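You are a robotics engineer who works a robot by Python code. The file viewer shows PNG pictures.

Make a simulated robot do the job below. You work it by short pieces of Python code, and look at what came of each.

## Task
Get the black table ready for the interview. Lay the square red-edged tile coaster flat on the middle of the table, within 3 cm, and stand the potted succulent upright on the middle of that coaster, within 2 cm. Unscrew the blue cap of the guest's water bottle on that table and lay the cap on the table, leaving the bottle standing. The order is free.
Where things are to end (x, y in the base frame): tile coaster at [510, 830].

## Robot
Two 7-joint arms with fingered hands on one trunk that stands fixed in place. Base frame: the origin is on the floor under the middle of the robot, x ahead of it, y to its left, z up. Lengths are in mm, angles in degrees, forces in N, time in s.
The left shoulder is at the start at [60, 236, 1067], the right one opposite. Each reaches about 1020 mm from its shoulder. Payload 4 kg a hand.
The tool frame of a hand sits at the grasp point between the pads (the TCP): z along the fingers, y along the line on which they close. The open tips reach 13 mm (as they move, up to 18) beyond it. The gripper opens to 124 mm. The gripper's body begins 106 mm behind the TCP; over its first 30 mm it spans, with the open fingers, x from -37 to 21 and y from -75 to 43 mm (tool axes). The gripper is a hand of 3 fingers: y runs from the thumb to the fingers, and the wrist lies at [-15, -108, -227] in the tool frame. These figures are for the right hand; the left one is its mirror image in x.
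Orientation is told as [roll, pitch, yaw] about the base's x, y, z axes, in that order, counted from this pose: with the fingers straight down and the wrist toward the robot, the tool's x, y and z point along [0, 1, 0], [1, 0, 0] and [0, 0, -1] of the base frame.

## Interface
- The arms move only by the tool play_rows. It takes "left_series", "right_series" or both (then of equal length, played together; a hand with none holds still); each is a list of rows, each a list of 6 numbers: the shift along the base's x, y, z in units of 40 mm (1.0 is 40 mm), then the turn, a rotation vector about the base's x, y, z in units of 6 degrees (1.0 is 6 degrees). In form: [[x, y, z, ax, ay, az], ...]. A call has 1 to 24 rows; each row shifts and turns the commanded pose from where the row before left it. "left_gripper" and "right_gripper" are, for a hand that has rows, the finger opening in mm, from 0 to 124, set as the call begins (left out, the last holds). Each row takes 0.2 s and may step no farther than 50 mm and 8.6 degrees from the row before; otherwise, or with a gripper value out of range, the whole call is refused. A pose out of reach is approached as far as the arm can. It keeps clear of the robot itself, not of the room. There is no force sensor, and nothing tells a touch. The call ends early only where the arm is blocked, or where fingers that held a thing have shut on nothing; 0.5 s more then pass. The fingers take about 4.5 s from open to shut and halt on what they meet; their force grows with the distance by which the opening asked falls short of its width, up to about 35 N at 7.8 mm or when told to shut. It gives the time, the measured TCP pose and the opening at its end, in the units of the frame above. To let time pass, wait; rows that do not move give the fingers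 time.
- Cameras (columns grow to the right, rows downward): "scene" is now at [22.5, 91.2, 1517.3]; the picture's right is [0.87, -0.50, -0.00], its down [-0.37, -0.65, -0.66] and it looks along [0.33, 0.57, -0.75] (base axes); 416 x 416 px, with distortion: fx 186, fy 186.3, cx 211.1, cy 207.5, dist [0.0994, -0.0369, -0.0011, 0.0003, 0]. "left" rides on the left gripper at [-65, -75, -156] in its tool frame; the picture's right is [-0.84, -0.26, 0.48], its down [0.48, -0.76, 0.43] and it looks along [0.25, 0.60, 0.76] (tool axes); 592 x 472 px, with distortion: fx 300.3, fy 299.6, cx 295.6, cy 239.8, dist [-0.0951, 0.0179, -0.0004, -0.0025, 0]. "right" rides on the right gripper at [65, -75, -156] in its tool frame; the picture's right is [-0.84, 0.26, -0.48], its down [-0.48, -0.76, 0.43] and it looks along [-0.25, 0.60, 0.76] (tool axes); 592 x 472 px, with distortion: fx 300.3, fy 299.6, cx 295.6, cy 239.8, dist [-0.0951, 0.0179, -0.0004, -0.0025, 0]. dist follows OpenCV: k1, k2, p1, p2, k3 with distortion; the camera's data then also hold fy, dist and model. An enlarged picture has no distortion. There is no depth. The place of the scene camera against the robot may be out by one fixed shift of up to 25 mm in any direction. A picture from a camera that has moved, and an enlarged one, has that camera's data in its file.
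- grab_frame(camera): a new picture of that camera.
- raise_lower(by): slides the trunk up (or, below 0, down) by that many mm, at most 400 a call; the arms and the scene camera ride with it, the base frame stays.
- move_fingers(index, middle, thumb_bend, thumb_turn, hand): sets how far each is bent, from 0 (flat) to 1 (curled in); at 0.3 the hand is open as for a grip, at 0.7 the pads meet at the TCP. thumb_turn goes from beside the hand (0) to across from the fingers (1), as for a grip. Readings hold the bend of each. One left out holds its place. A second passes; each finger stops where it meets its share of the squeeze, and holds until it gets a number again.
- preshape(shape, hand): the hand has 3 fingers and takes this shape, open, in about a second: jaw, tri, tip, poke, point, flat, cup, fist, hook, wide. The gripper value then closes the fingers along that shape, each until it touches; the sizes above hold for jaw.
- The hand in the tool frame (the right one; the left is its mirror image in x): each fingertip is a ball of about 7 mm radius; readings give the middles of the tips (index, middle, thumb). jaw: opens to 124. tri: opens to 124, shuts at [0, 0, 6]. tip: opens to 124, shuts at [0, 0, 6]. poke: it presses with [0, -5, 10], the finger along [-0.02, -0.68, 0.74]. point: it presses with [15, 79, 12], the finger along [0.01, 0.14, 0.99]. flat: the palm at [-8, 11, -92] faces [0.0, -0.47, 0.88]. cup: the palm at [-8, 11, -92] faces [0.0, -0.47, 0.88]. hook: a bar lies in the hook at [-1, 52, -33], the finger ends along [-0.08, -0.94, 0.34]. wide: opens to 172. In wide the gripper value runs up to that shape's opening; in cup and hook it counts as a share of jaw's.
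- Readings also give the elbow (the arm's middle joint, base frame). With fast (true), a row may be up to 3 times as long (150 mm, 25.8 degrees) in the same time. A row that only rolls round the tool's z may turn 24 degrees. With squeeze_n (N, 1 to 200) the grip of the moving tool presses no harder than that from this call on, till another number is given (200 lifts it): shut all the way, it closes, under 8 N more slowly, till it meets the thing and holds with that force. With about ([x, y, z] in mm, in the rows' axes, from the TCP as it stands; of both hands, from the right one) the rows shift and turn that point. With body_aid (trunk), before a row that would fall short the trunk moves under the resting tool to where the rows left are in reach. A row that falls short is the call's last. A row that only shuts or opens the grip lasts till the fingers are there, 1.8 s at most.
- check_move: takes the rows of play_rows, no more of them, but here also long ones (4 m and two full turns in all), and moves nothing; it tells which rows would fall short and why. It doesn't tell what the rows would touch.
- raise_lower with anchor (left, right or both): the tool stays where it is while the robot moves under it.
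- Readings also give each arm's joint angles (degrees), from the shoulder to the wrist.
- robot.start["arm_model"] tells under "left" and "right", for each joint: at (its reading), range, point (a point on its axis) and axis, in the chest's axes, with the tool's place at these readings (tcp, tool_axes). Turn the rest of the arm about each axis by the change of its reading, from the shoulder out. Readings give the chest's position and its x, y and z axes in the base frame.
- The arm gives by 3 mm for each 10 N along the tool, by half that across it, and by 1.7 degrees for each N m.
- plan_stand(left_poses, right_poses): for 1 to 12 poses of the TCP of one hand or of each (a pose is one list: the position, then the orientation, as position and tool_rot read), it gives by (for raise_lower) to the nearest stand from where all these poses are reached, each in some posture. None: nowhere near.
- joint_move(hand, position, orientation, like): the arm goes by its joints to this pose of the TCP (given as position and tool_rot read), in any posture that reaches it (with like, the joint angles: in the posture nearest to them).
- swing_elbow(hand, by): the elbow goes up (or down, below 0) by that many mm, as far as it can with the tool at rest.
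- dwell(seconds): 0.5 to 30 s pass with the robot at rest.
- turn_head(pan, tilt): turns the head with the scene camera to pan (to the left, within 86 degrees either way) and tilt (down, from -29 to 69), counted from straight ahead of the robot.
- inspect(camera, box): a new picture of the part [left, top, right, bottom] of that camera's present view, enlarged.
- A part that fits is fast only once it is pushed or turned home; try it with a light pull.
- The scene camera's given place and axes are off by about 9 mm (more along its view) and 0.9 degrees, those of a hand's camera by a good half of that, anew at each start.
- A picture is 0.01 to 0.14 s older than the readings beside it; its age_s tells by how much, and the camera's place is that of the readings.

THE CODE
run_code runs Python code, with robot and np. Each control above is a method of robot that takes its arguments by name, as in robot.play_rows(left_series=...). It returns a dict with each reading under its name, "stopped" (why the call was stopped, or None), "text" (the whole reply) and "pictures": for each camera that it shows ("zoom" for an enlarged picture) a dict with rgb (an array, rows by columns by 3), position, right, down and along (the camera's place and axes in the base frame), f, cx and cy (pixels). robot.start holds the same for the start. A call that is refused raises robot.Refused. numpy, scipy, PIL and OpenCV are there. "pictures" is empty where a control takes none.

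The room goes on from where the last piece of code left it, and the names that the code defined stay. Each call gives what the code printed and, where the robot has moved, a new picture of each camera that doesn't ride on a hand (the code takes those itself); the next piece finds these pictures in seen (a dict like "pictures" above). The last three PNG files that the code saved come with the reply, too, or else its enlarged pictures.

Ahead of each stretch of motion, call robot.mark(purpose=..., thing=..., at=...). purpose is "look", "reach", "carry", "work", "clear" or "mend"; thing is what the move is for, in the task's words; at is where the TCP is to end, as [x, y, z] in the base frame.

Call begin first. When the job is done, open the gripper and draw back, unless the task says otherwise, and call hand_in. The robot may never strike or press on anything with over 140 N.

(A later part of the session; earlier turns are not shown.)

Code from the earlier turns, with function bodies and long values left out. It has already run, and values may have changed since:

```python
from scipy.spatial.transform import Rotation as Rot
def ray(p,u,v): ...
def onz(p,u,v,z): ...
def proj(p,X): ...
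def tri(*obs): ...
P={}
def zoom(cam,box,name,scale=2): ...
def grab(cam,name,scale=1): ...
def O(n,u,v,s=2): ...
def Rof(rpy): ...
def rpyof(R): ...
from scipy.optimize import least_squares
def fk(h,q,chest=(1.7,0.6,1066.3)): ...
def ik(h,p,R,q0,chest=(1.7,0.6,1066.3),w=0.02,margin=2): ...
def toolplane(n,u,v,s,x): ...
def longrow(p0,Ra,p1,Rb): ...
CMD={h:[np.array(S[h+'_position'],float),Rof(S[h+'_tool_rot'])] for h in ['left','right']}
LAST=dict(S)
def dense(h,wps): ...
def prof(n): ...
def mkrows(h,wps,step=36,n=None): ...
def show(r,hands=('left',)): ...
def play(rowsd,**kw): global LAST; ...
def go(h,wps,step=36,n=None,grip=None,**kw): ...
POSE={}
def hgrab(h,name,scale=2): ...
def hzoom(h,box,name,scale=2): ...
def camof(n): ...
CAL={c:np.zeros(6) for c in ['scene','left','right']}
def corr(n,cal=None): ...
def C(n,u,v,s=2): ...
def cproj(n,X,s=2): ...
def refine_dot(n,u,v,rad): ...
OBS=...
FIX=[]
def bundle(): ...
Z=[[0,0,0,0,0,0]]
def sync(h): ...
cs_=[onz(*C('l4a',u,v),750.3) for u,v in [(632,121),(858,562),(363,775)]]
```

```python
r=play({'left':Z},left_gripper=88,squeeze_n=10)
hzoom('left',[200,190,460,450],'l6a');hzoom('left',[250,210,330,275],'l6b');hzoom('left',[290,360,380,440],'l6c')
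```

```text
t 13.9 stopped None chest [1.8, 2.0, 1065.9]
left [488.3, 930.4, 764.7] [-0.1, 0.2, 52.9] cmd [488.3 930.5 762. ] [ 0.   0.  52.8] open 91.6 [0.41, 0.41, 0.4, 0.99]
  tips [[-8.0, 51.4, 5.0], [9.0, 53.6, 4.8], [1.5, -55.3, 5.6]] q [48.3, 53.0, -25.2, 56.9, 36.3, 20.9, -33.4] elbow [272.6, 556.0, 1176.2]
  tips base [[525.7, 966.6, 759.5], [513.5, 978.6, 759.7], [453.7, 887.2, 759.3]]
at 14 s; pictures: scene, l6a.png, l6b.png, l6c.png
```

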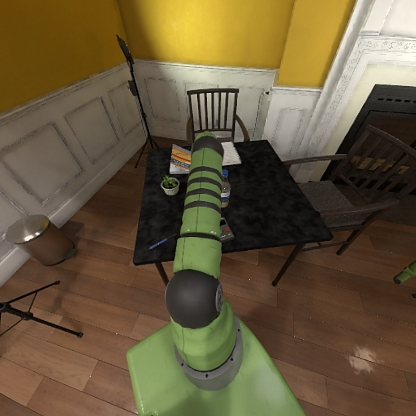

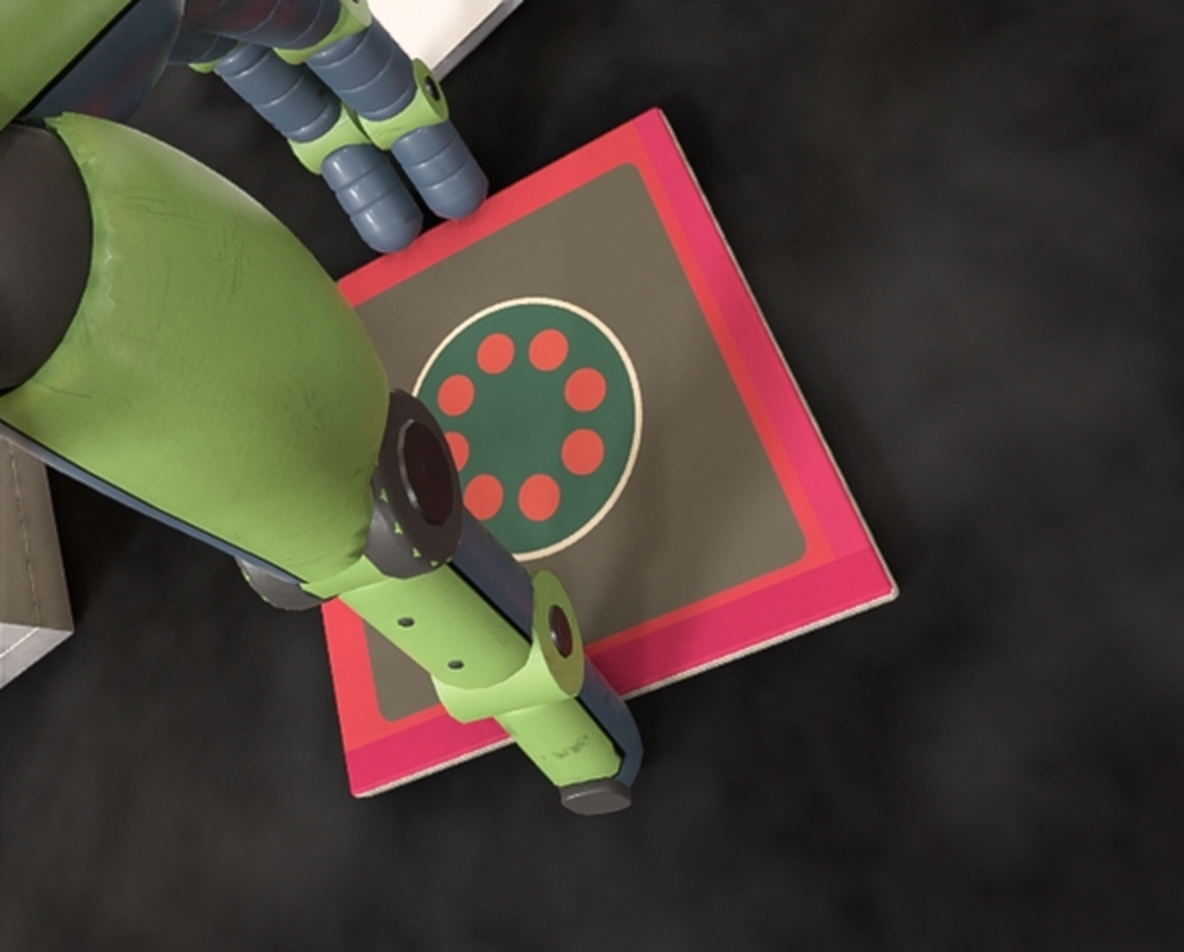

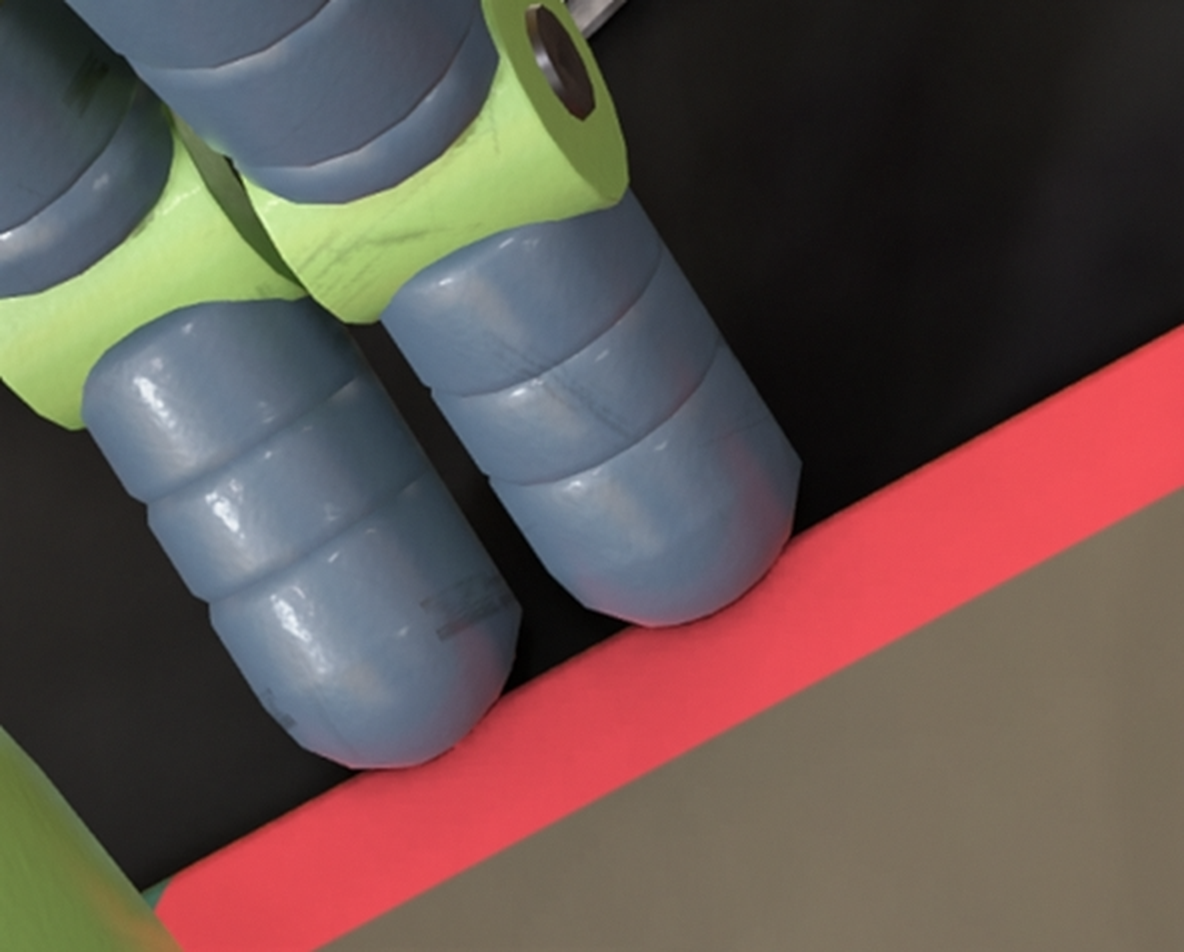

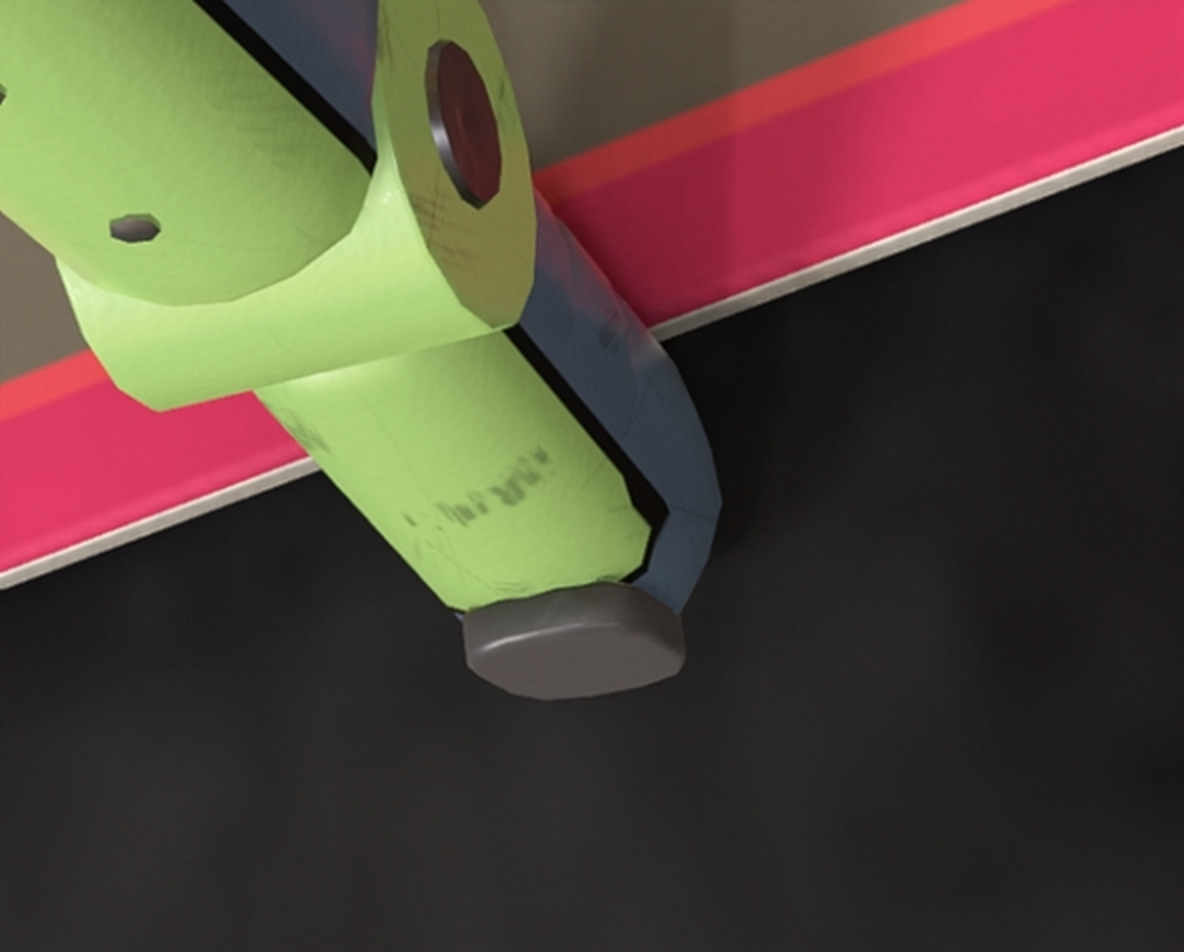

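```python
GROUP=lambda n: tuple(np.round(P[n]['position'],0))
ZFIX={'bk0':(750.5,1.0),'bk2':(750.5,1.0),'d0':(755.5,1),'d4':(755.5,1)}
def bundle(verbose=True):
    keys=list(OBS);X0=[tri(*[C(*o) for o in OBS[k]])[0] for k in keys]
    pre={};gs=sorted({GROUP(o[0]) for k in keys for o in OBS[k]});gi={o[0]:gs.index(GROUP(o[0])) for k in keys for o in OBS[k]};N=18+3*len(keys)
    def cray(n,u,v):
        if (n,u,v) not in pre:
            o,d=ray(*O(n,u,v));p=P[n];Rc=np.array([p['right'],p['down'],p['along']]).T;pre[(n,u,v)]=(o,Rc,Rc.T@d)
        return pre[(n,u,v)]
    def f(x):
        cal={'scene':x[:6],'left':x[6:12],'right':x[12:18]};Rm={c:Rot.from_rotvec(np.radians(cal[c][3:])).as_matrix() for c in cal}
        res=[x[:3]/10,x[3:6]/.55,x[6:9]/3,x[9:12]/.33,x[12:15]/3,x[15:18]/.33,x[N:]/1.0]
        def e(n,u,v,X):
            o,Rc,dc=cray(n,u,v);c=camof(n);o=o+Rc@cal[c][:3];d=Rc@Rm[c]@dc;d/=np.linalg.norm(d);w=X-o;return w-d*(w@d)
        for i,k in enumerate(keys):
            for n,u,v in OBS[k]: res.append(e(n,u,v,x[18+3*i:21+3*i]-x[N+3*gi[n]:N+3*gi[n]+3])/0.6)
            if k in ZFIX: res.append([(x[20+3*i]-ZFIX[k][0])/ZFIX[k][1]])
        for n,X,u,v,sg in FIX: res.append(e(n,u,v,X)/sg)
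        return np.concatenate(res)
    s=least_squares(f,np.r_[np.zeros(18),np.ravel(X0),np.zeros(3*len(gs))])
    CAL.update({'scene':s.x[:6],'left':s.x[6:12],'right':s.x[12:18]})
    print('cost',s.cost,{k:v.round(2).tolist() for k,v in CAL.items()},s.x[N:])
    PT={k:s.x[18+3*i:21+3*i] for i,k in enumerate(keys)}
    if verbose: print(PT)
    return PT
PT=bundle()
ZT=750.5
print('bottle',onz(*C('sa',455,724),ZT+2), onz(*C('sa',376,665),ZT+12),onz(*C('sa',535,665),ZT+12))
for z in [945,955,965,975]: print(z,onz(*C('sa',484,228),z),onz(*C('sa',438,232),z),onz(*C('sa',530,232),z))
BOT=np.array([429,672.])
def segd(a,b,c,d):
    t=np.linspace(0,1,40)[:,None];A=a+(b-a)*t;B=c+(d-c)*t
    return np.linalg.norm(A[:,None]-B[None],axis=2).min()
def caps(h,p,R,q,chest=(1.7,.6,1066.3)):
    m=np.array([-1 if h=='left' else 1,1,1]);T=lambda v:p+R@(np.array(v)*m);J=fk(h,q,chest)[2]
    return {'upper':(J[1],J[3],60),'fore':(J[3],J[5],58),'wrist':(T([-15,-108,-227]),T([-15,-70,-177]),52),'palm':(T([-8,-60,-165]),T([0,30,-110]),35),'cam':(T([68,-80,-165]),T([68,-100,-200]),27)}
def botclear(h,p,R,q):
    return {k:round(min(segd(a,b,np.r_[BOT,750],np.r_[BOT,885])-34,segd(a,b,np.r_[BOT,885],np.r_[BOT,962])-19)-r) for k,(a,b,r) in caps(h,p,R,q).items()}
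for yaw in [30,20,10]:
    rows,ps,Rs=mkrows('left',[([509,830,762],[0,0,yaw])],step=20);q=LAST['left_joint angles']
    for p,R in list(zip(ps,Rs)):
        q,e=ik('left',p,R,q)
    print(yaw,p,q,botclear('left',p,R,q))
```

```text
cost 11.362388998721203 {'scene': [0.96, -6.13, 19.17, 0.08, -0.05, 0.15], 'left': [-2.92, -1.49, -3.58, 0.01, -0.17, 0.07], 'right': [0.0, -0.0, -0.0, -0.0, -0.0, -0.0]} [ 0.1  0.1 -0.1  0.  -0.1 -0.1  1.3 -0.5  0.2 -1.5  0.5  0.9]
{'g': array([478.6, 997.1, 754.6]), 'fr': array([556.3, 937. , 756.6]), 'nr': array([498.3, 860.5, 755.4]), 'nl': array([420.4, 918.9, 755.5]), 'nb': array([ 531.1, 1001.7,  753.7]), 'nb2': array([735.6, 931.3, 751.5]), 'bk0': array([ 275.9, 1065.5,  749.9]), 'bk1': array([ 276.7, 1065.2,  770.5]), 'bk2': array([ 399.1, 1003.5,  749.7]), 'r1': array([312.9, 571.5, 783.1]), 'r2': array([363.4, 563. , 782.4]), 'r3': array([358.7, 534.1, 781.6]), 'r4': array([308.1, 542.8, 782. ]), 'd0': array([497.3, 940.6, 755.6]), 'd1': array([503. , 930.7, 755.8]), 'd2': array([500.2, 919.7, 756. ]), 'd3': array([490.5, 914. , 756. ]), 'd4': array([479.6, 917. , 755.8]), 'd5': array([473.8, 926.6, 756. ]), 'd6': array([476.7, 937.6, 755.9]), 'd7': array([486.3, 943.3, 755.9])}
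bottle [415.3 653.4 752.5] [399.8 687.7 762.5] [453.7 656.6 762.5]
945 [448.9 703.9 945. ] [433.8 710.  945. ] [461.5 694.  945. ]
955 [441.4 693.3 955. ] [426.6 699.3 955. ] [453.9 683.6 955. ]
965 [434.  682.6 965. ] [419.5 688.5 965. ] [446.2 673.1 965. ]
975 [426.6 672.  975. ] [412.3 677.7 975. ] [438.6 662.6 975. ]
30 [509. 830. 762.] [ 57.6  43.8   0.   74.8  34.   14.7 -63.1] {'upper': 270, 'fore': 37, 'wrist': 51, 'palm': 74, 'cam': 10}
20 [509. 830. 762.] [ 60.9  45.3   3.6  71.2  33.5  21.8 -72.5] {'upper': 265, 'fore': 52, 'wrist': 69, 'palm': 83, 'cam': 15}
10 [509. 830. 762.] [ 62.6  47.2   5.3  66.5  32.3  30.  -80.1] {'upper': 255, 'fore': 65, 'wrist': 84, 'palm': 93, 'cam': 28}
at 14 s; pictures: none, as the robot has not moved
```

```python
for wps in [[([510,831,762],[0,0,0])],[([499,885,762],[0,0,20]),([510,831,762],[0,0,-5])]]:
    rows,ps,Rs=mkrows('left',wps,step=25);q=LAST['left_joint angles']
    for p,R in list(zip(ps,Rs)):
        q,e=ik('left',p,R,q);print(p,rpyof(R)[2].round(),q,botclear('left',p,R,q))
    print(robot.check_move(left_series=rows)['text'])
```

```text
[488.3 930.5 762. ] 53.0 [ 48.8  53.8 -24.9  56.2  36.5  20.6 -33.6] {'upper': 204, 'fore': 59, 'wrist': 113, 'palm': 151, 'cam': 102}
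[488.8 928.2 762. ] 52.0 [ 49.3  53.4 -23.6  56.6  36.4  20.6 -35.4] {'upper': 207, 'fore': 60, 'wrist': 113, 'palm': 150, 'cam': 99}
[489.8 923.7 762. ] 49.0 [ 50.4  52.6 -21.   57.4  36.4  20.5 -38.9] {'upper': 211, 'fore': 62, 'wrist': 112, 'palm': 147, 'cam': 94}
[491.3 916.9 762. ] 46.0 [ 52.1  51.7 -17.4  58.4  36.2  20.6 -43.9] {'upper': 217, 'fore': 65, 'wrist': 111, 'palm': 143, 'cam': 86}
[493.2 907.9 762. ] 41.0 [ 54.2  50.7 -13.1  59.5  36.   21.3 -50.1] {'upper': 224, 'fore': 69, 'wrist': 110, 'palm': 138, 'cam': 78}
[495.2 898.8 762. ] 36.0 [ 56.1  50.   -9.2  60.4  35.7  22.4 -55.8] {'upper': 230, 'fore': 71, 'wrist': 109, 'palm': 134, 'cam': 70}
[497.2 889.8 762. ] 31.0 [ 57.8  49.6  -5.9  61.   35.4  23.9 -61.1] {'upper': 234, 'fore': 73, 'wrist': 109, 'palm': 129, 'cam': 63}
[499.1 880.8 762. ] 26.0 [ 59.3  49.3  -3.1  61.3  34.9  25.7 -65.9] {'upper': 237, 'fore': 75, 'wrist': 108, 'palm': 125, 'cam': 58}
[501.1 871.7 762. ] 22.0 [ 60.5  49.2  -0.8  61.5  34.4  27.7 -70.3] {'upper': 240, 'fore': 76, 'wrist': 108, 'palm': 121, 'cam': 54}
[503.1 862.7 762. ] 17.0 [ 61.4  49.2   1.1  61.5  33.7  30.  -74.4] {'upper': 241, 'fore': 76, 'wrist': 107, 'palm': 117, 'cam': 51}
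[505.1 853.6 762. ] 12.0 [ 62.2  49.3   2.7  61.4  33.   32.5 -78.1] {'upper': 241, 'fore': 76, 'wrist': 104, 'palm': 114, 'cam': 47}
[507.  844.6 762. ] 7.0 [ 62.7  49.5   4.1  61.1  32.1  35.1 -81.5] {'upper': 241, 'fore': 76, 'wrist': 101, 'palm': 110, 'cam': 43}
[508.5 837.8 762. ] 4.0 [ 63.   49.7   4.9  60.7  31.4  37.1 -84. ] {'upper': 240, 'fore': 75, 'wrist': 99, 'palm': 107, 'cam': 41}
[509.5 833.3 762. ] 1.0 [ 63.2  49.8   5.5  60.5  30.8  38.5 -85.5] {'upper': 240, 'fore': 75, 'wrist': 97, 'palm': 105, 'cam': 40}
[510. 831. 762.] 0.0 [ 63.2  49.9   5.7  60.4  30.6  39.2 -86.3] {'upper': 239, 'fore': 75, 'wrist': 97, 'palm': 104, 'cam': 39}
every row is in reach
left fingertips at the last pose, as now bent (base frame): [[562.0, 823.0, 758.0], [563.0, 840.0, 758.0], [455.0, 832.0, 757.0]]
[488.3 930.5 762. ] 53.0 [ 48.8  53.8 -24.9  56.2  36.5  20.6 -33.6] {'upper': 204, 'fore': 59, 'wrist': 113, 'palm': 151, 'cam': 102}
[488.7 929.1 762. ] 52.0 [ 49.4  53.5 -23.6  56.4  36.4  20.7 -35.4] {'upper': 206, 'fore': 61, 'wrist': 114, 'palm': 151, 'cam': 100}
[489.4 926.3 762. ] 49.0 [ 50.6  53.  -21.2  56.6  36.4  21.  -38.8] {'upper': 209, 'fore': 63, 'wrist': 115, 'palm': 150, 'cam': 96}
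[490.4 922.  762. ] 46.0 [ 52.4  52.4 -17.8  56.9  36.3  21.6 -43.6] {'upper': 213, 'fore': 67, 'wrist': 116, 'palm': 148, 'cam': 91}
[491.9 916.1 762. ] 41.0 [ 54.5  51.8 -13.7  57.1  36.1  22.8 -49.7] {'upper': 218, 'fore': 72, 'wrist': 118, 'palm': 146, 'cam': 85}
[493.4 909.8 762. ] 36.0 [ 56.4  51.5 -10.2  57.1  35.9  24.5 -55.3] {'upper': 221, 'fore': 76, 'wrist': 120, 'palm': 145, 'cam': 80}
[495.  903.1 762. ] 31.0 [ 58.1  51.3  -7.2  57.   35.6  26.4 -60.5] {'upper': 224, 'fore': 79, 'wrist': 122, 'palm': 142, 'cam': 76}
[496.6 895.8 762. ] 26.0 [ 59.4  51.3  -4.7  56.9  35.2  28.5 -65.3] {'upper': 226, 'fore': 82, 'wrist': 124, 'palm': 140, 'cam': 73}
[498.4 887.7 762. ] 21.0 [ 60.5  51.3  -2.5  56.8  34.7  30.8 -69.7] {'upper': 228, 'fore': 83, 'wrist': 124, 'palm': 137, 'cam': 70}
[500.3 878.7 762. ] 17.0 [ 61.4  51.2  -0.6  56.8  34.1  33.2 -73.9] {'upper': 229, 'fore': 84, 'wrist': 122, 'palm': 133, 'cam': 66}
[502.4 869.  762. ] 12.0 [ 62.   51.2   1.   56.8  33.5  35.6 -77.7] {'upper': 230, 'fore': 84, 'wrist': 119, 'palm': 128, 'cam': 61}
[504.5 858.6 762. ] 7.0 [ 62.5  51.2   2.4  56.9  32.7  37.9 -81.4] {'upper': 231, 'fore': 83, 'wrist': 114, 'palm': 123, 'cam': 56}
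[506.7 847.7 762. ] 2.0 [ 62.8  51.3   3.6  57.   31.9  40.4 -84.8] {'upper': 231, 'fore': 81, 'wrist': 110, 'palm': 117, 'cam': 52}
[508.3 839.4 762. ] -1.0 [ 62.9  51.3   4.3  57.   31.2  42.2 -87.2] {'upper': 231, 'fore': 79, 'wrist': 106, 'palm': 112, 'cam': 49}
[509.4 833.8 762. ] -4.0 [ 63.   51.3   4.8  57.   30.7  43.4 -88.8] {'upper': 230, 'fore': 78, 'wrist': 104, 'palm': 109, 'cam': 47}
[510. 831. 762.] -5.0 [ 63.   51.4   5.   57.   30.4  44.  -89.5] {'upper': 230, 'fore': 77, 'wrist': 102, 'palm': 107, 'cam': 46}
every row is in reach
left fingertips at the last pose, as now bent (base frame): [[561.0, 818.0, 758.0], [564.0, 835.0, 758.0], [455.0, 836.0, 757.0]]
at 14 s; pictures: scene
```

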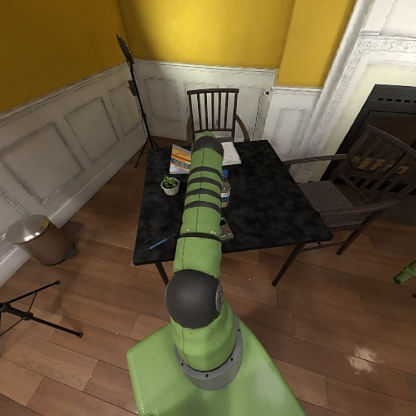

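```python
robot.mark(purpose='carry',thing='tile coaster',at=[510,831,762])
r=go('left',[([510,832,761.5],[0,0,0])],step=25)
hzoom('left',[200,190,460,450],'l7a');hgrab('left','l7')
```

```text
t 17.2 stopped None chest [1.6, 2.2, 1065.8]
left [509.2, 832.7, 764.2] [0.0, 0.1, 0.1] cmd [510.  832.  761.5] [0. 0. 0.] open 92.2 [0.41, 0.4, 0.39, 0.99]
  tips [[-8.0, 51.4, 5.0], [9.0, 53.6, 4.8], [0.5, -55.7, 6.1]] q [63.9, 49.2, 7.2, 61.0, 28.9, 38.8, -85.3] elbow [209.7, 588.0, 1183.2]
  tips base [[560.6, 824.8, 759.1], [562.8, 841.8, 759.3], [453.5, 833.1, 758.2]]
at 17 s; pictures: scene, l7a.png, l7.png
```

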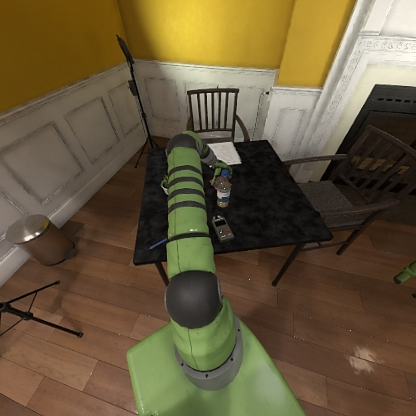

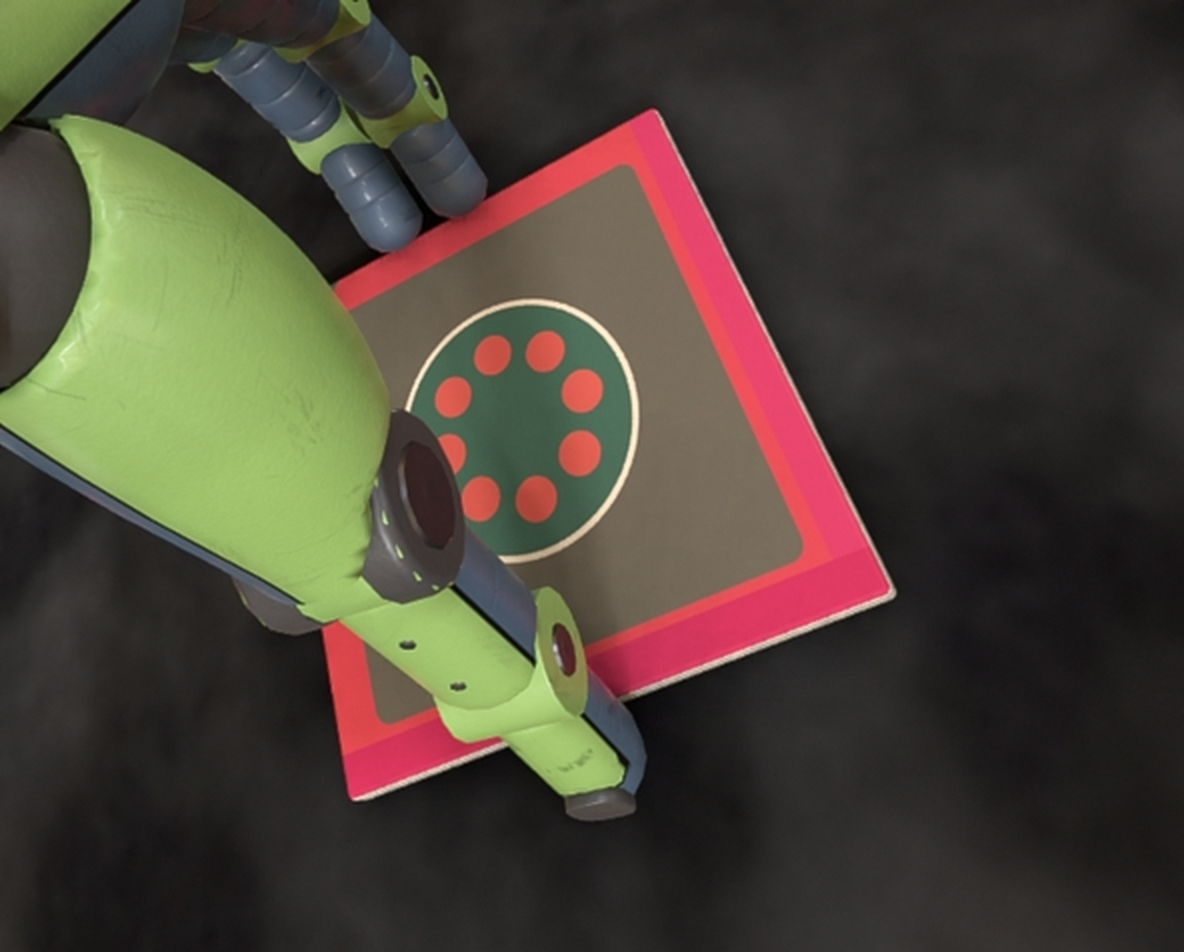

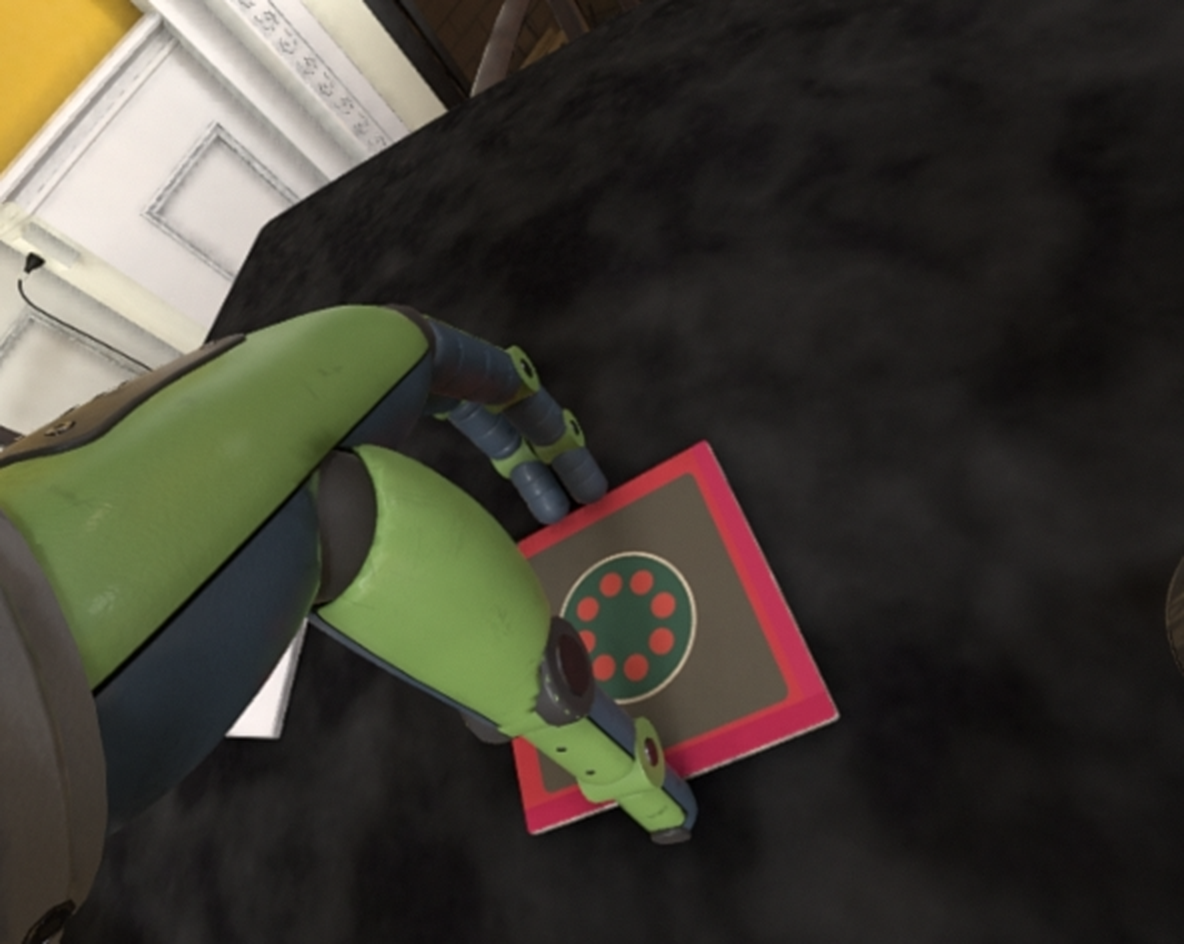

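```python
cs_=[onz(*C('l7a',u,v),755.8) for u,v in [(654,108),(892,591),(351,800)]];CO=(cs_[0]+cs_[2])/2;print(cs_,CO)
print('nb',onz(*C('l7',277,738),754))
OBS['nb'].append(('l7',277,738));PT=bundle(False)
zoom('scene',[154,168,188,202],'sp',3);zoom('scene',[180,140,250,215],'sq',3)
def circ(pts):
    pts=np.array(pts)[:,:2];A=np.c_[2*pts,np.ones(len(pts))];s=np.linalg.lstsq(A,(pts**2).sum(1),rcond=None)[0];return s[:2],np.sqrt(s[2]+s[:2]@s[:2])
for z in [810,815,820,825,830]: print(z,circ([onz(*C('sb',u,v),z) for u,v in [(220,337),(474,312),(360,243),(335,409)]]))
print(onz(*C('sb',365,492),750.5))
```

```text
[array([556.9, 782. , 755.8]), array([460.2, 783.2, 755.8]), array([461.3, 880.2, 755.8])] [509.1 831.1 755.8]
nb [531.7 999.7 754. ]
cost 11.807250852045167 {'scene': [0.46, -5.96, 18.4, 0.08, -0.01, 0.15], 'left': [-2.88, -1.31, -4.11, 0.05, -0.16, 0.06], 'right': [-0.0, -0.0, 0.0, 0.0, 0.0, 0.0]} [ 0.1  0.1 -0.1  0.1 -0.2 -0.1 -0.4  0.4  0.3  1.5 -0.6  0.1 -1.3  0.4  0.7]
810 (array([226. , 910.3]), np.float64(50.57157043520167))
815 (array([224.6, 904.5]), np.float64(50.209007723447655))
820 (array([223.3, 898.8]), np.float64(49.84644501169501))
825 (array([221.9, 893. ]), np.float64(49.48388229996376))
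830 (array([220.5, 887.2]), np.float64(49.12131958820816))
[210.1 877.3 750.5]
at 17 s; pictures: sp.png, sq.png
```

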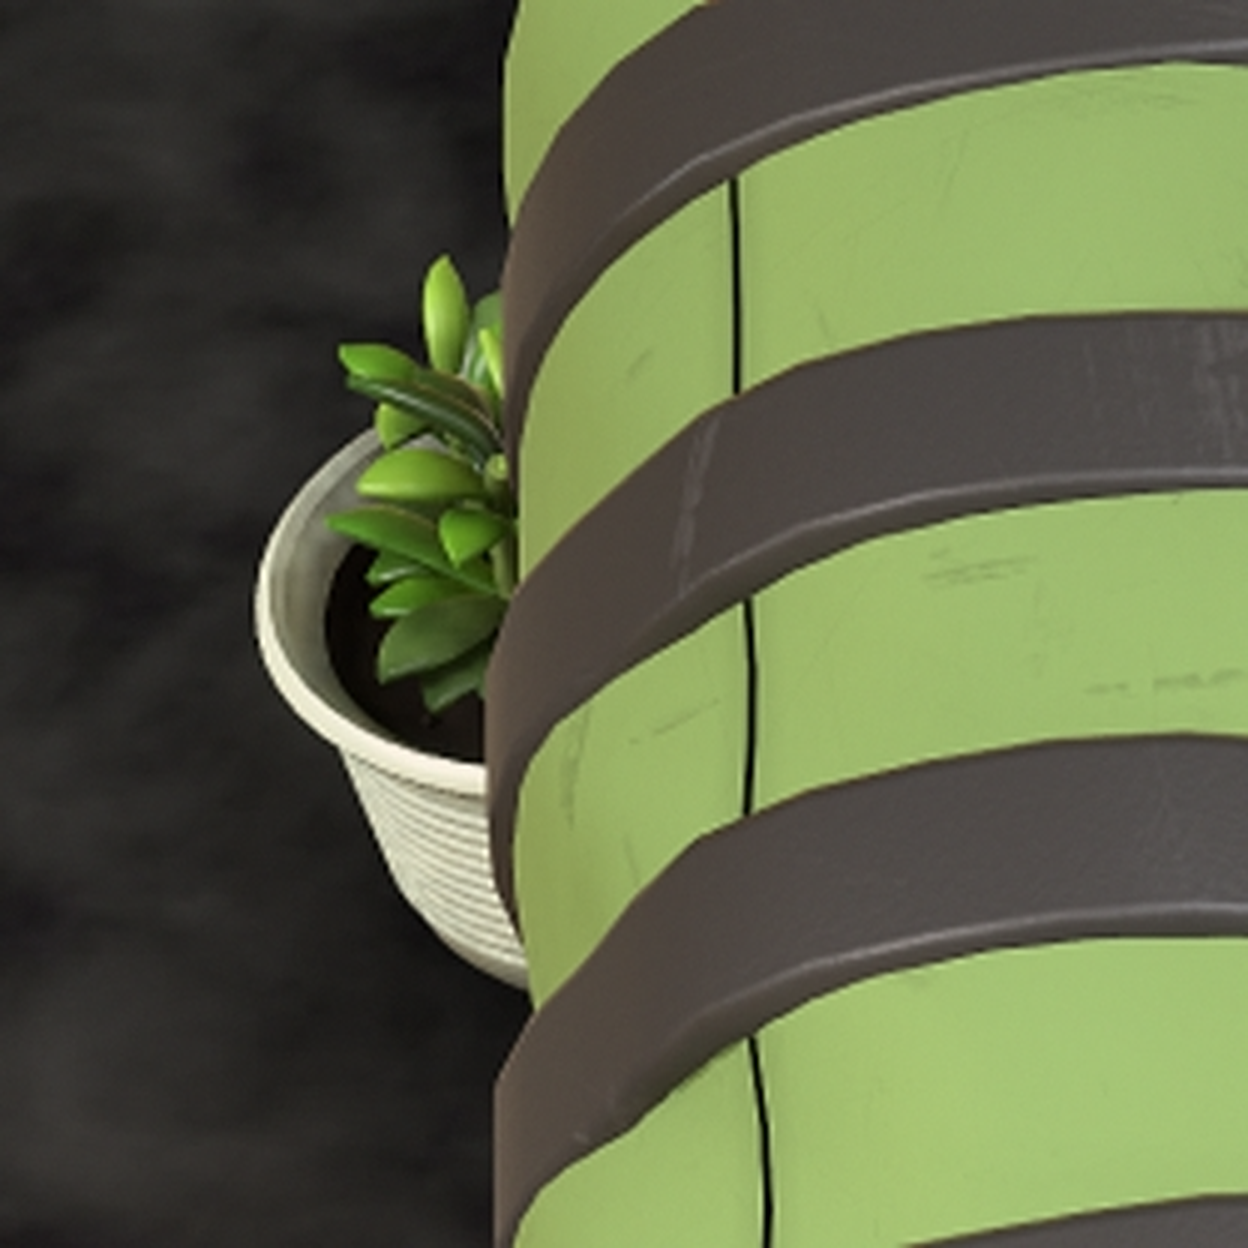

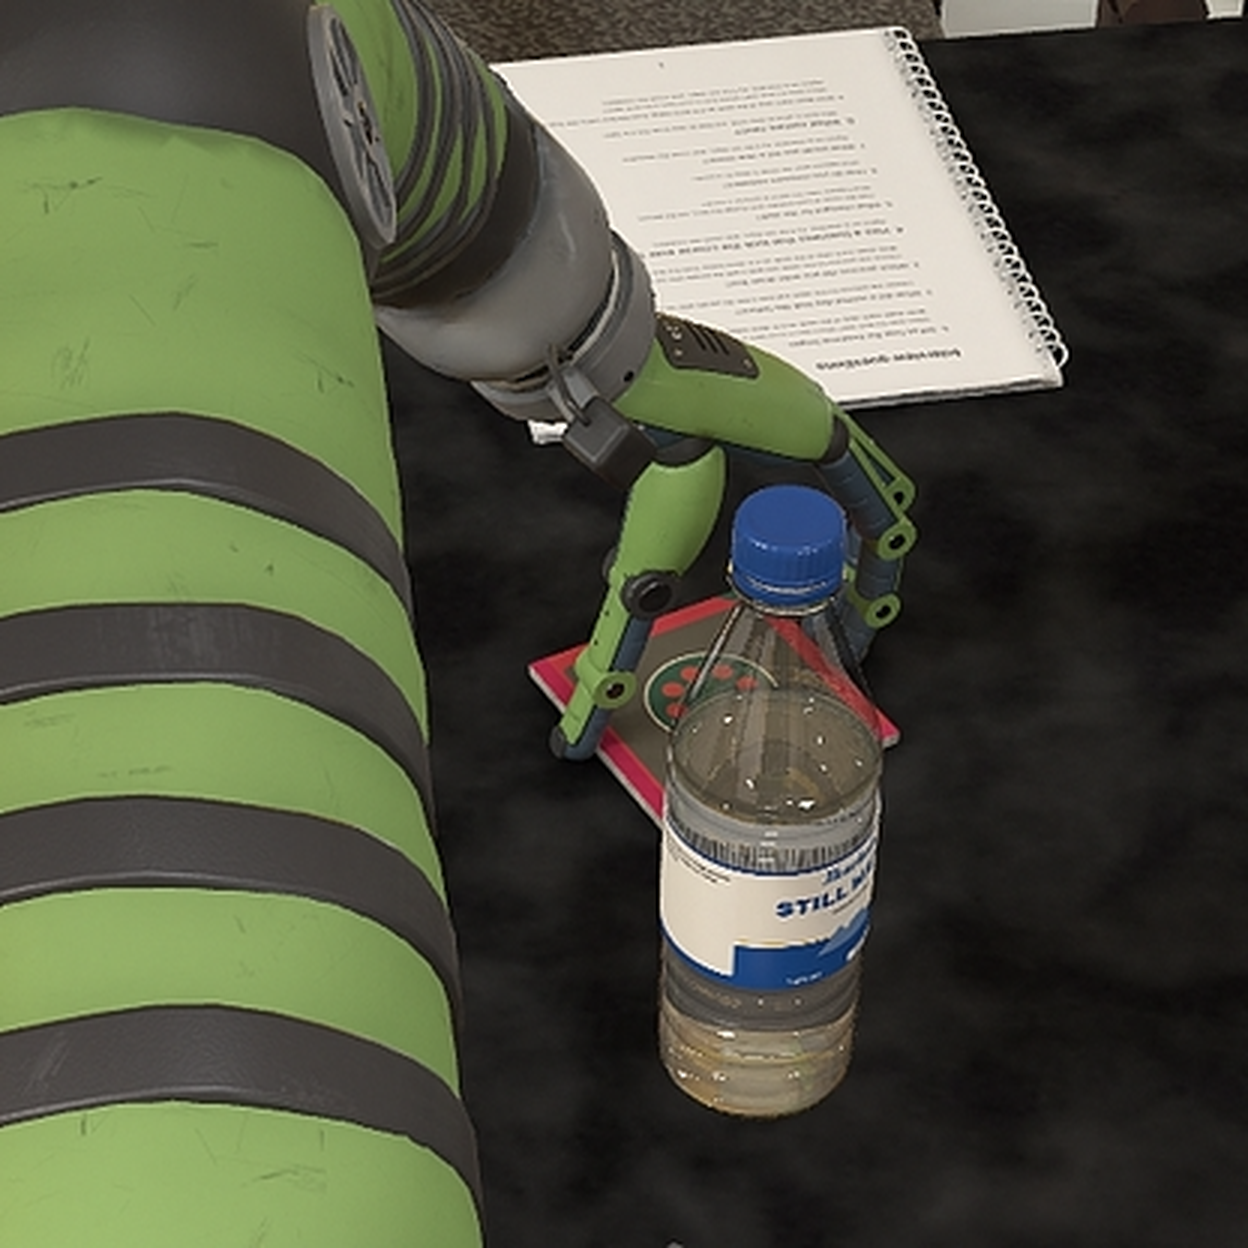

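```python
def sim(h,wps,every=2,**k):
    rows,ps,Rs=mkrows(h,wps,**k);q=LAST[h+'_joint angles']
    for i,(p,R) in enumerate(zip(ps,Rs)):
        q,e=ik(h,p,R,q)
        if i%every==0 or i==len(ps)-1: print(p,rpyof(R).round(),q.round(),round(e),botclear(h,p,R,q))
    if len(rows)<=24: print(robot.check_move(**{h+'_series':rows})['text'])
    print(len(rows),'rows')
robot.mark(purpose='clear',thing='tile coaster',at=[510,832,768])
r=play({'left':[[0,0,0,0,0,0],[0,0,.04,0,0,0],[0,0,.12,0,0,0]]},left_gripper=124)
wps=[([490,842,825],[0,0,2]),([370,878,905],[0,0,35]),([223,899,915],[0,0,75])]
sim('left',wps)
```

```text
t 19.9 stopped None chest [1.8, 2.3, 1065.8]
left [510.5, 832.0, 768.9] [0.0, -0.1, -0.2] cmd [510.  832.  767.9] [0. 0. 0.] open 116.8 [0.3, 0.3, 0.15, 0.98]
  tips [[-8.1, 68.9, 4.8], [8.3, 68.8, 3.9], [-0.1, -69.2, 2.3]] q [63.8, 48.7, 7.2, 61.2, 28.8, 39.0, -85.1] elbow [206.6, 589.0, 1184.6]
  tips base [[579.4, 823.7, 764.2], [579.3, 840.1, 765.1], [441.3, 832.1, 766.5]]
[510.  832.  767.9] [ 0.  0. -0.] [ 64.  50.   7.  60.  29.  39. -85.] 0 {'upper': 243, 'fore': 78, 'wrist': 99, 'palm': 106, 'cam': 43}
[502.6 836.1 793.8] [0. 0. 1.] [ 64.  47.   7.  62.  29.  40. -84.] 0 {'upper': 261, 'fore': 95, 'wrist': 107, 'palm': 114, 'cam': 49}
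[475.8 847.5 845.9] [0. 0. 7.] [ 65.  40.   5.  67.  30.  39. -79.] 0 {'upper': 307, 'fore': 134, 'wrist': 122, 'palm': 126, 'cam': 66}
[425.  863.8 884.7] [ 0.  0. 22.] [ 66.  32.   1.  75.  33.  33. -71.] 0 {'upper': 361, 'fore': 172, 'wrist': 148, 'palm': 146, 'cam': 97}
[366.2 878.8 906. ] [ 0.  0. 36.] [ 66.  26.  -3.  82.  35.  27. -63.] 0 {'upper': 397, 'fore': 203, 'wrist': 179, 'palm': 176, 'cam': 129}
[311.2 889.  915. ] [ 0.  0. 50.] [ 65.  22.  -9.  88.  35.  21. -54.] 0 {'upper': 418, 'fore': 227, 'wrist': 207, 'palm': 208, 'cam': 154}
[260.1 895.4 916.4] [ 0.  0. 64.] [ 60.  20. -18.  92.  34.  16. -41.] 0 {'upper': 427, 'fore': 244, 'wrist': 230, 'palm': 236, 'cam': 176}
[229.2 898.4 915.3] [ 0.  0. 73.] [ 55.  20. -27.  94.  32.  13. -32.] 0 {'upper': 428, 'fore': 253, 'wrist': 243, 'palm': 252, 'cam': 190}
[223. 899. 915.] [ 0.  0. 75.] [ 54.  20. -29.  94.  32.  13. -31.] 0 {'upper': 427, 'fore': 255, 'wrist': 246, 'palm': 255, 'cam': 193}
every row is in reach
left fingertips at the last pose, as now bent (base frame): [[249.0, 963.0, 911.0], [233.0, 967.0, 912.0], [206.0, 832.0, 914.0]]
15 rows
at 20 s; pictures: scene
```

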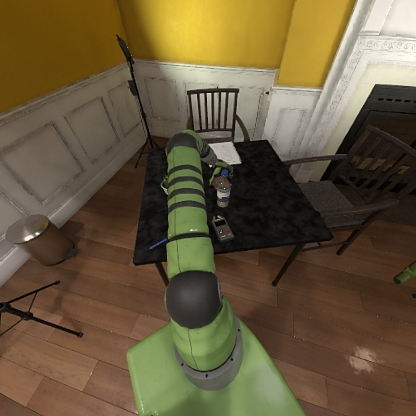

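```python
robot.mark(purpose='reach',thing='potted succulent',at=[223,899,815])
r=go('left',wps)
hgrab('left','l8');hzoom('left',[240,220,470,420],'l8a')
```

```text
t 23.7 stopped None chest [1.3, 1.6, 1066.3]
left [222.4, 898.0, 916.5] [0.3, -0.1, 75.1] cmd [223. 899. 915.] [ 0.  0. 75.] open 116.8 [0.3, 0.3, 0.15, 0.98]
  tips [[-8.1, 68.9, 4.8], [8.3, 68.8, 3.9], [-0.1, -69.2, 2.3]] q [54.4, 18.8, -27.9, 94.9, 28.8, 12.6, -28.0] elbow [139.4, 492.3, 1360.7]
  tips base [[247.9, 962.5, 911.8], [232.1, 966.6, 912.8], [204.7, 831.1, 914.1]]
at 24 s; pictures: scene, l8.png, l8a.png
```

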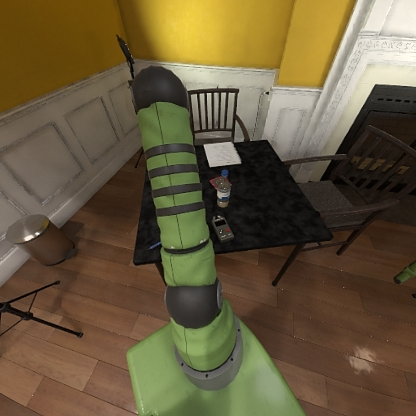

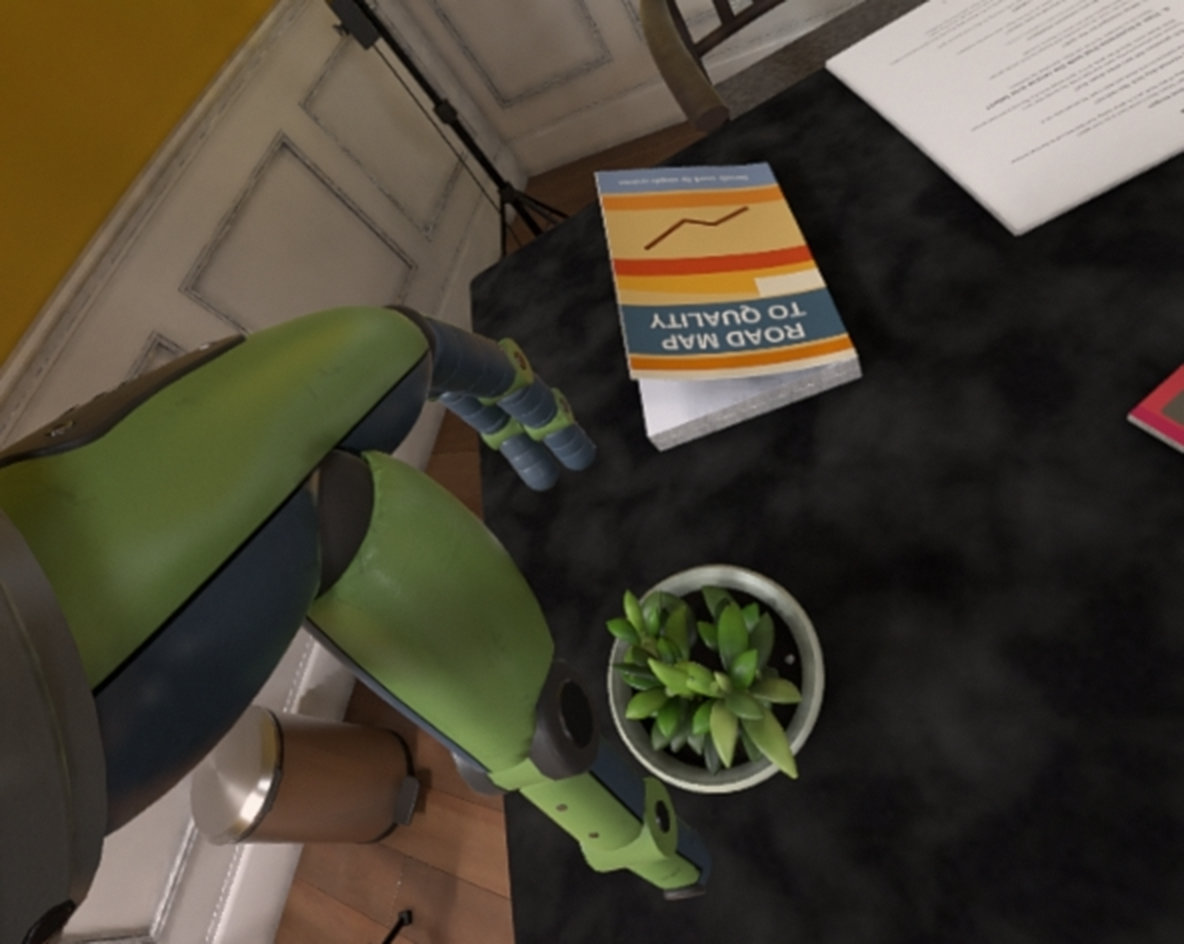

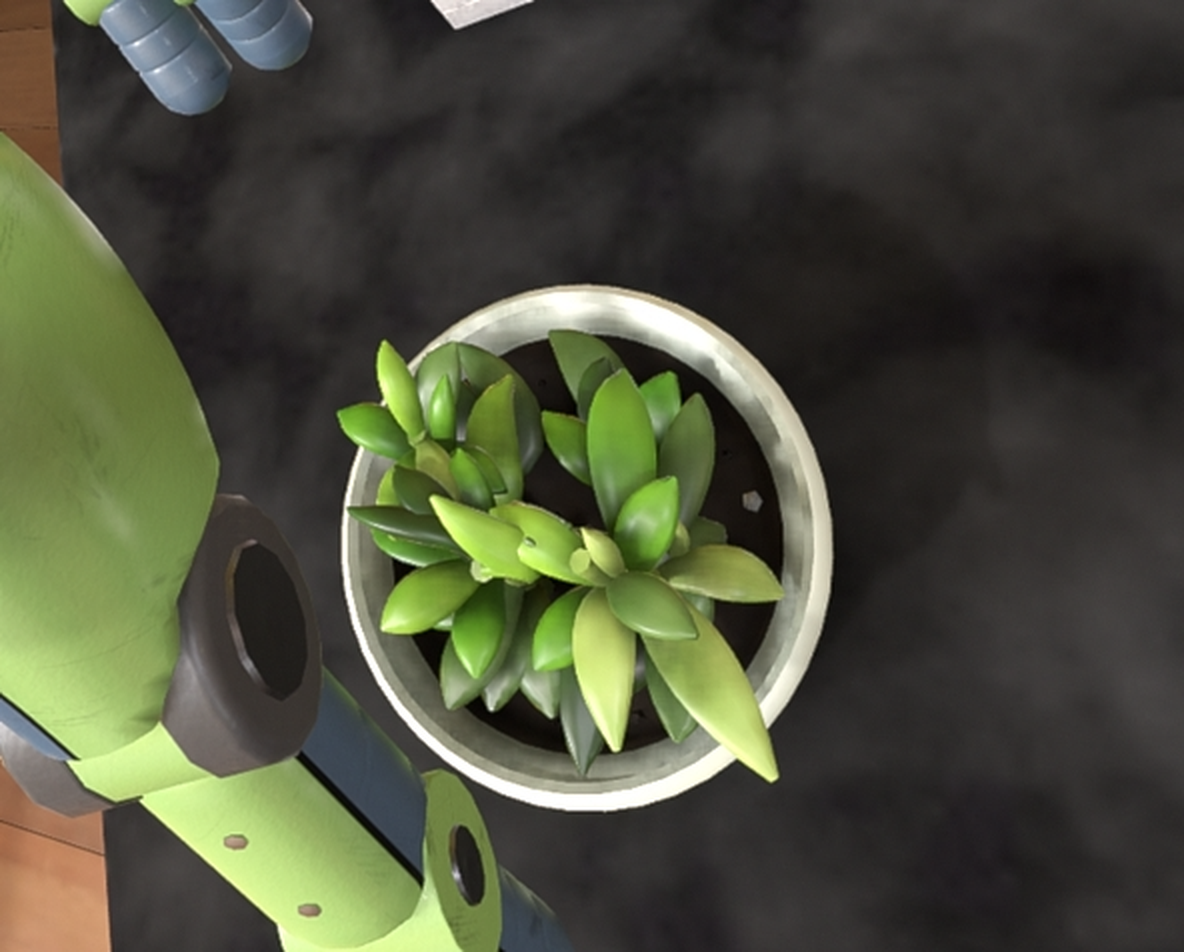

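```python
OBS['bk0'].append(('l8',660,451));OBS['bk1'].append(('l8',647,435));OBS['bk2'].append(('l8',861,376));OBS['nb'].append(('l8',1016,235))
PT=bundle(False)
rim8=[(585,285),(760,365),(832,545),(790,712),(600,812),(420,738),(342,545),(450,327)]
for z in [810,815,820,825,830]: print(z,circ([onz(*C('sb',u,v),z) for u,v in [(220,337),(474,312),(360,244),(335,410)]]),circ([onz(*C('l8a',u,v),z) for u,v in rim8]))
for nm,a,b in [('long',(413,370),(775,780)),('pale',(354,334),(616,750)),('tall',(291,207),(385,341)),('left',(250,242),(338,413)),('mid',(306,235),(431,497)),('r',(438,353),(782,595)),('l2',(257,294),(382,628))]:
    X,e=tri(C('sb',*a),C('l8a',*b));print(nm,X,np.round(e,1))
p7=POSE['l7'][1]
for nm,u,v,x in [('tip',577,740,0),('ip',612,690,-9),('mcp',652,594,-14),('dip',884,610,-19),('pip',896,540,-22)]:
    o,d=ray(*C('sq',u,v,3));print(nm,o+d*(p7[1]+x-o[1])/d[1]-p7)
```

```text
cost 17.06866346741392 {'scene': [-2.92, -6.67, 13.88, -0.01, 0.1, 0.3], 'left': [-3.32, -1.45, -5.45, 0.01, 0.03, 0.2], 'right': [-0.0, -0.0, 0.0, -0.0, -0.0, -0.0]} [ 0.   0.1 -0.1  1.  -1.   0.2  0.1  0.1  0.3 -0.7  0.  -0.3  1.2  0.   0.3 -1.6  0.7  0.6]
810 (array([224.4, 911. ]), np.float64(50.70742170533272)) (array([220.2, 903.4]), np.float64(51.1964592701366))
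815 (array([223. , 905.2]), np.float64(50.34588726558726)) (array([221.1, 901.7]), np.float64(50.245831165974735))
820 (array([221.6, 899.5]), np.float64(49.984352825840986)) (array([221.9, 899.9]), np.float64(49.29520306183623))
825 (array([220.2, 893.7]), np.float64(49.62281838611267)) (array([222.7, 898.1]), np.float64(48.34457495770563))
830 (array([218.8, 888. ]), np.float64(49.261283946367236)) (array([223.6, 896.3]), np.float64(47.39394685356128))
long [228.3 842.3 837.6] [0.3 0.3]
pale [212.7 857.  851.5] [0.1 0.1]
tall [219.6 939.  852.4] [0.5 0.5]
left [200.7 940.  841.5] [0.6 0.6]
mid [213.9 901.7 867.2] [0.1 0.1]
r [246.2 866.2 819.5] [0.2 0.2]
l2 [189.3 896.1 852. ] [0.5 0.5]
tip [-57.3   0.   -5.4]
ip [-48.4  -9.   20.8]
mcp [-36.  -14.   62.1]
dip [ 59.5 -19.   19.2]
pip [ 59.5 -22.   52.8]
at 24 s; pictures: none, as the robot has not moved
```

```python
r=go('left',[([221,899.5,868],[0,-3,48]),([220.5,899,811],[0,-5,40])],step=28,grip=124)
hzoom('left',[190,180,470,460],'l9a')
```

```text
t 29.4 stopped None chest [1.0, 1.8, 1066.7]
left [222.0, 899.1, 810.8] [0.0, -5.0, 39.8] cmd [220.5 899.  811. ] [ 0. -5. 40.] open 116.8 [0.3, 0.3, 0.15, 0.98]
  tips [[-8.1, 68.9, 4.8], [8.3, 68.8, 3.9], [-0.1, -69.2, 2.3]] q [101.0, 31.6, 23.0, 91.0, 59.9, 19.2, -103.7] elbow [30.7, 568.9, 1286.8]
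  tips base [[280.2, 937.1, 812.0], [269.6, 949.6, 812.9], [169.3, 855.0, 802.5]]
at 29 s; pictures: scene, l9a.png
```

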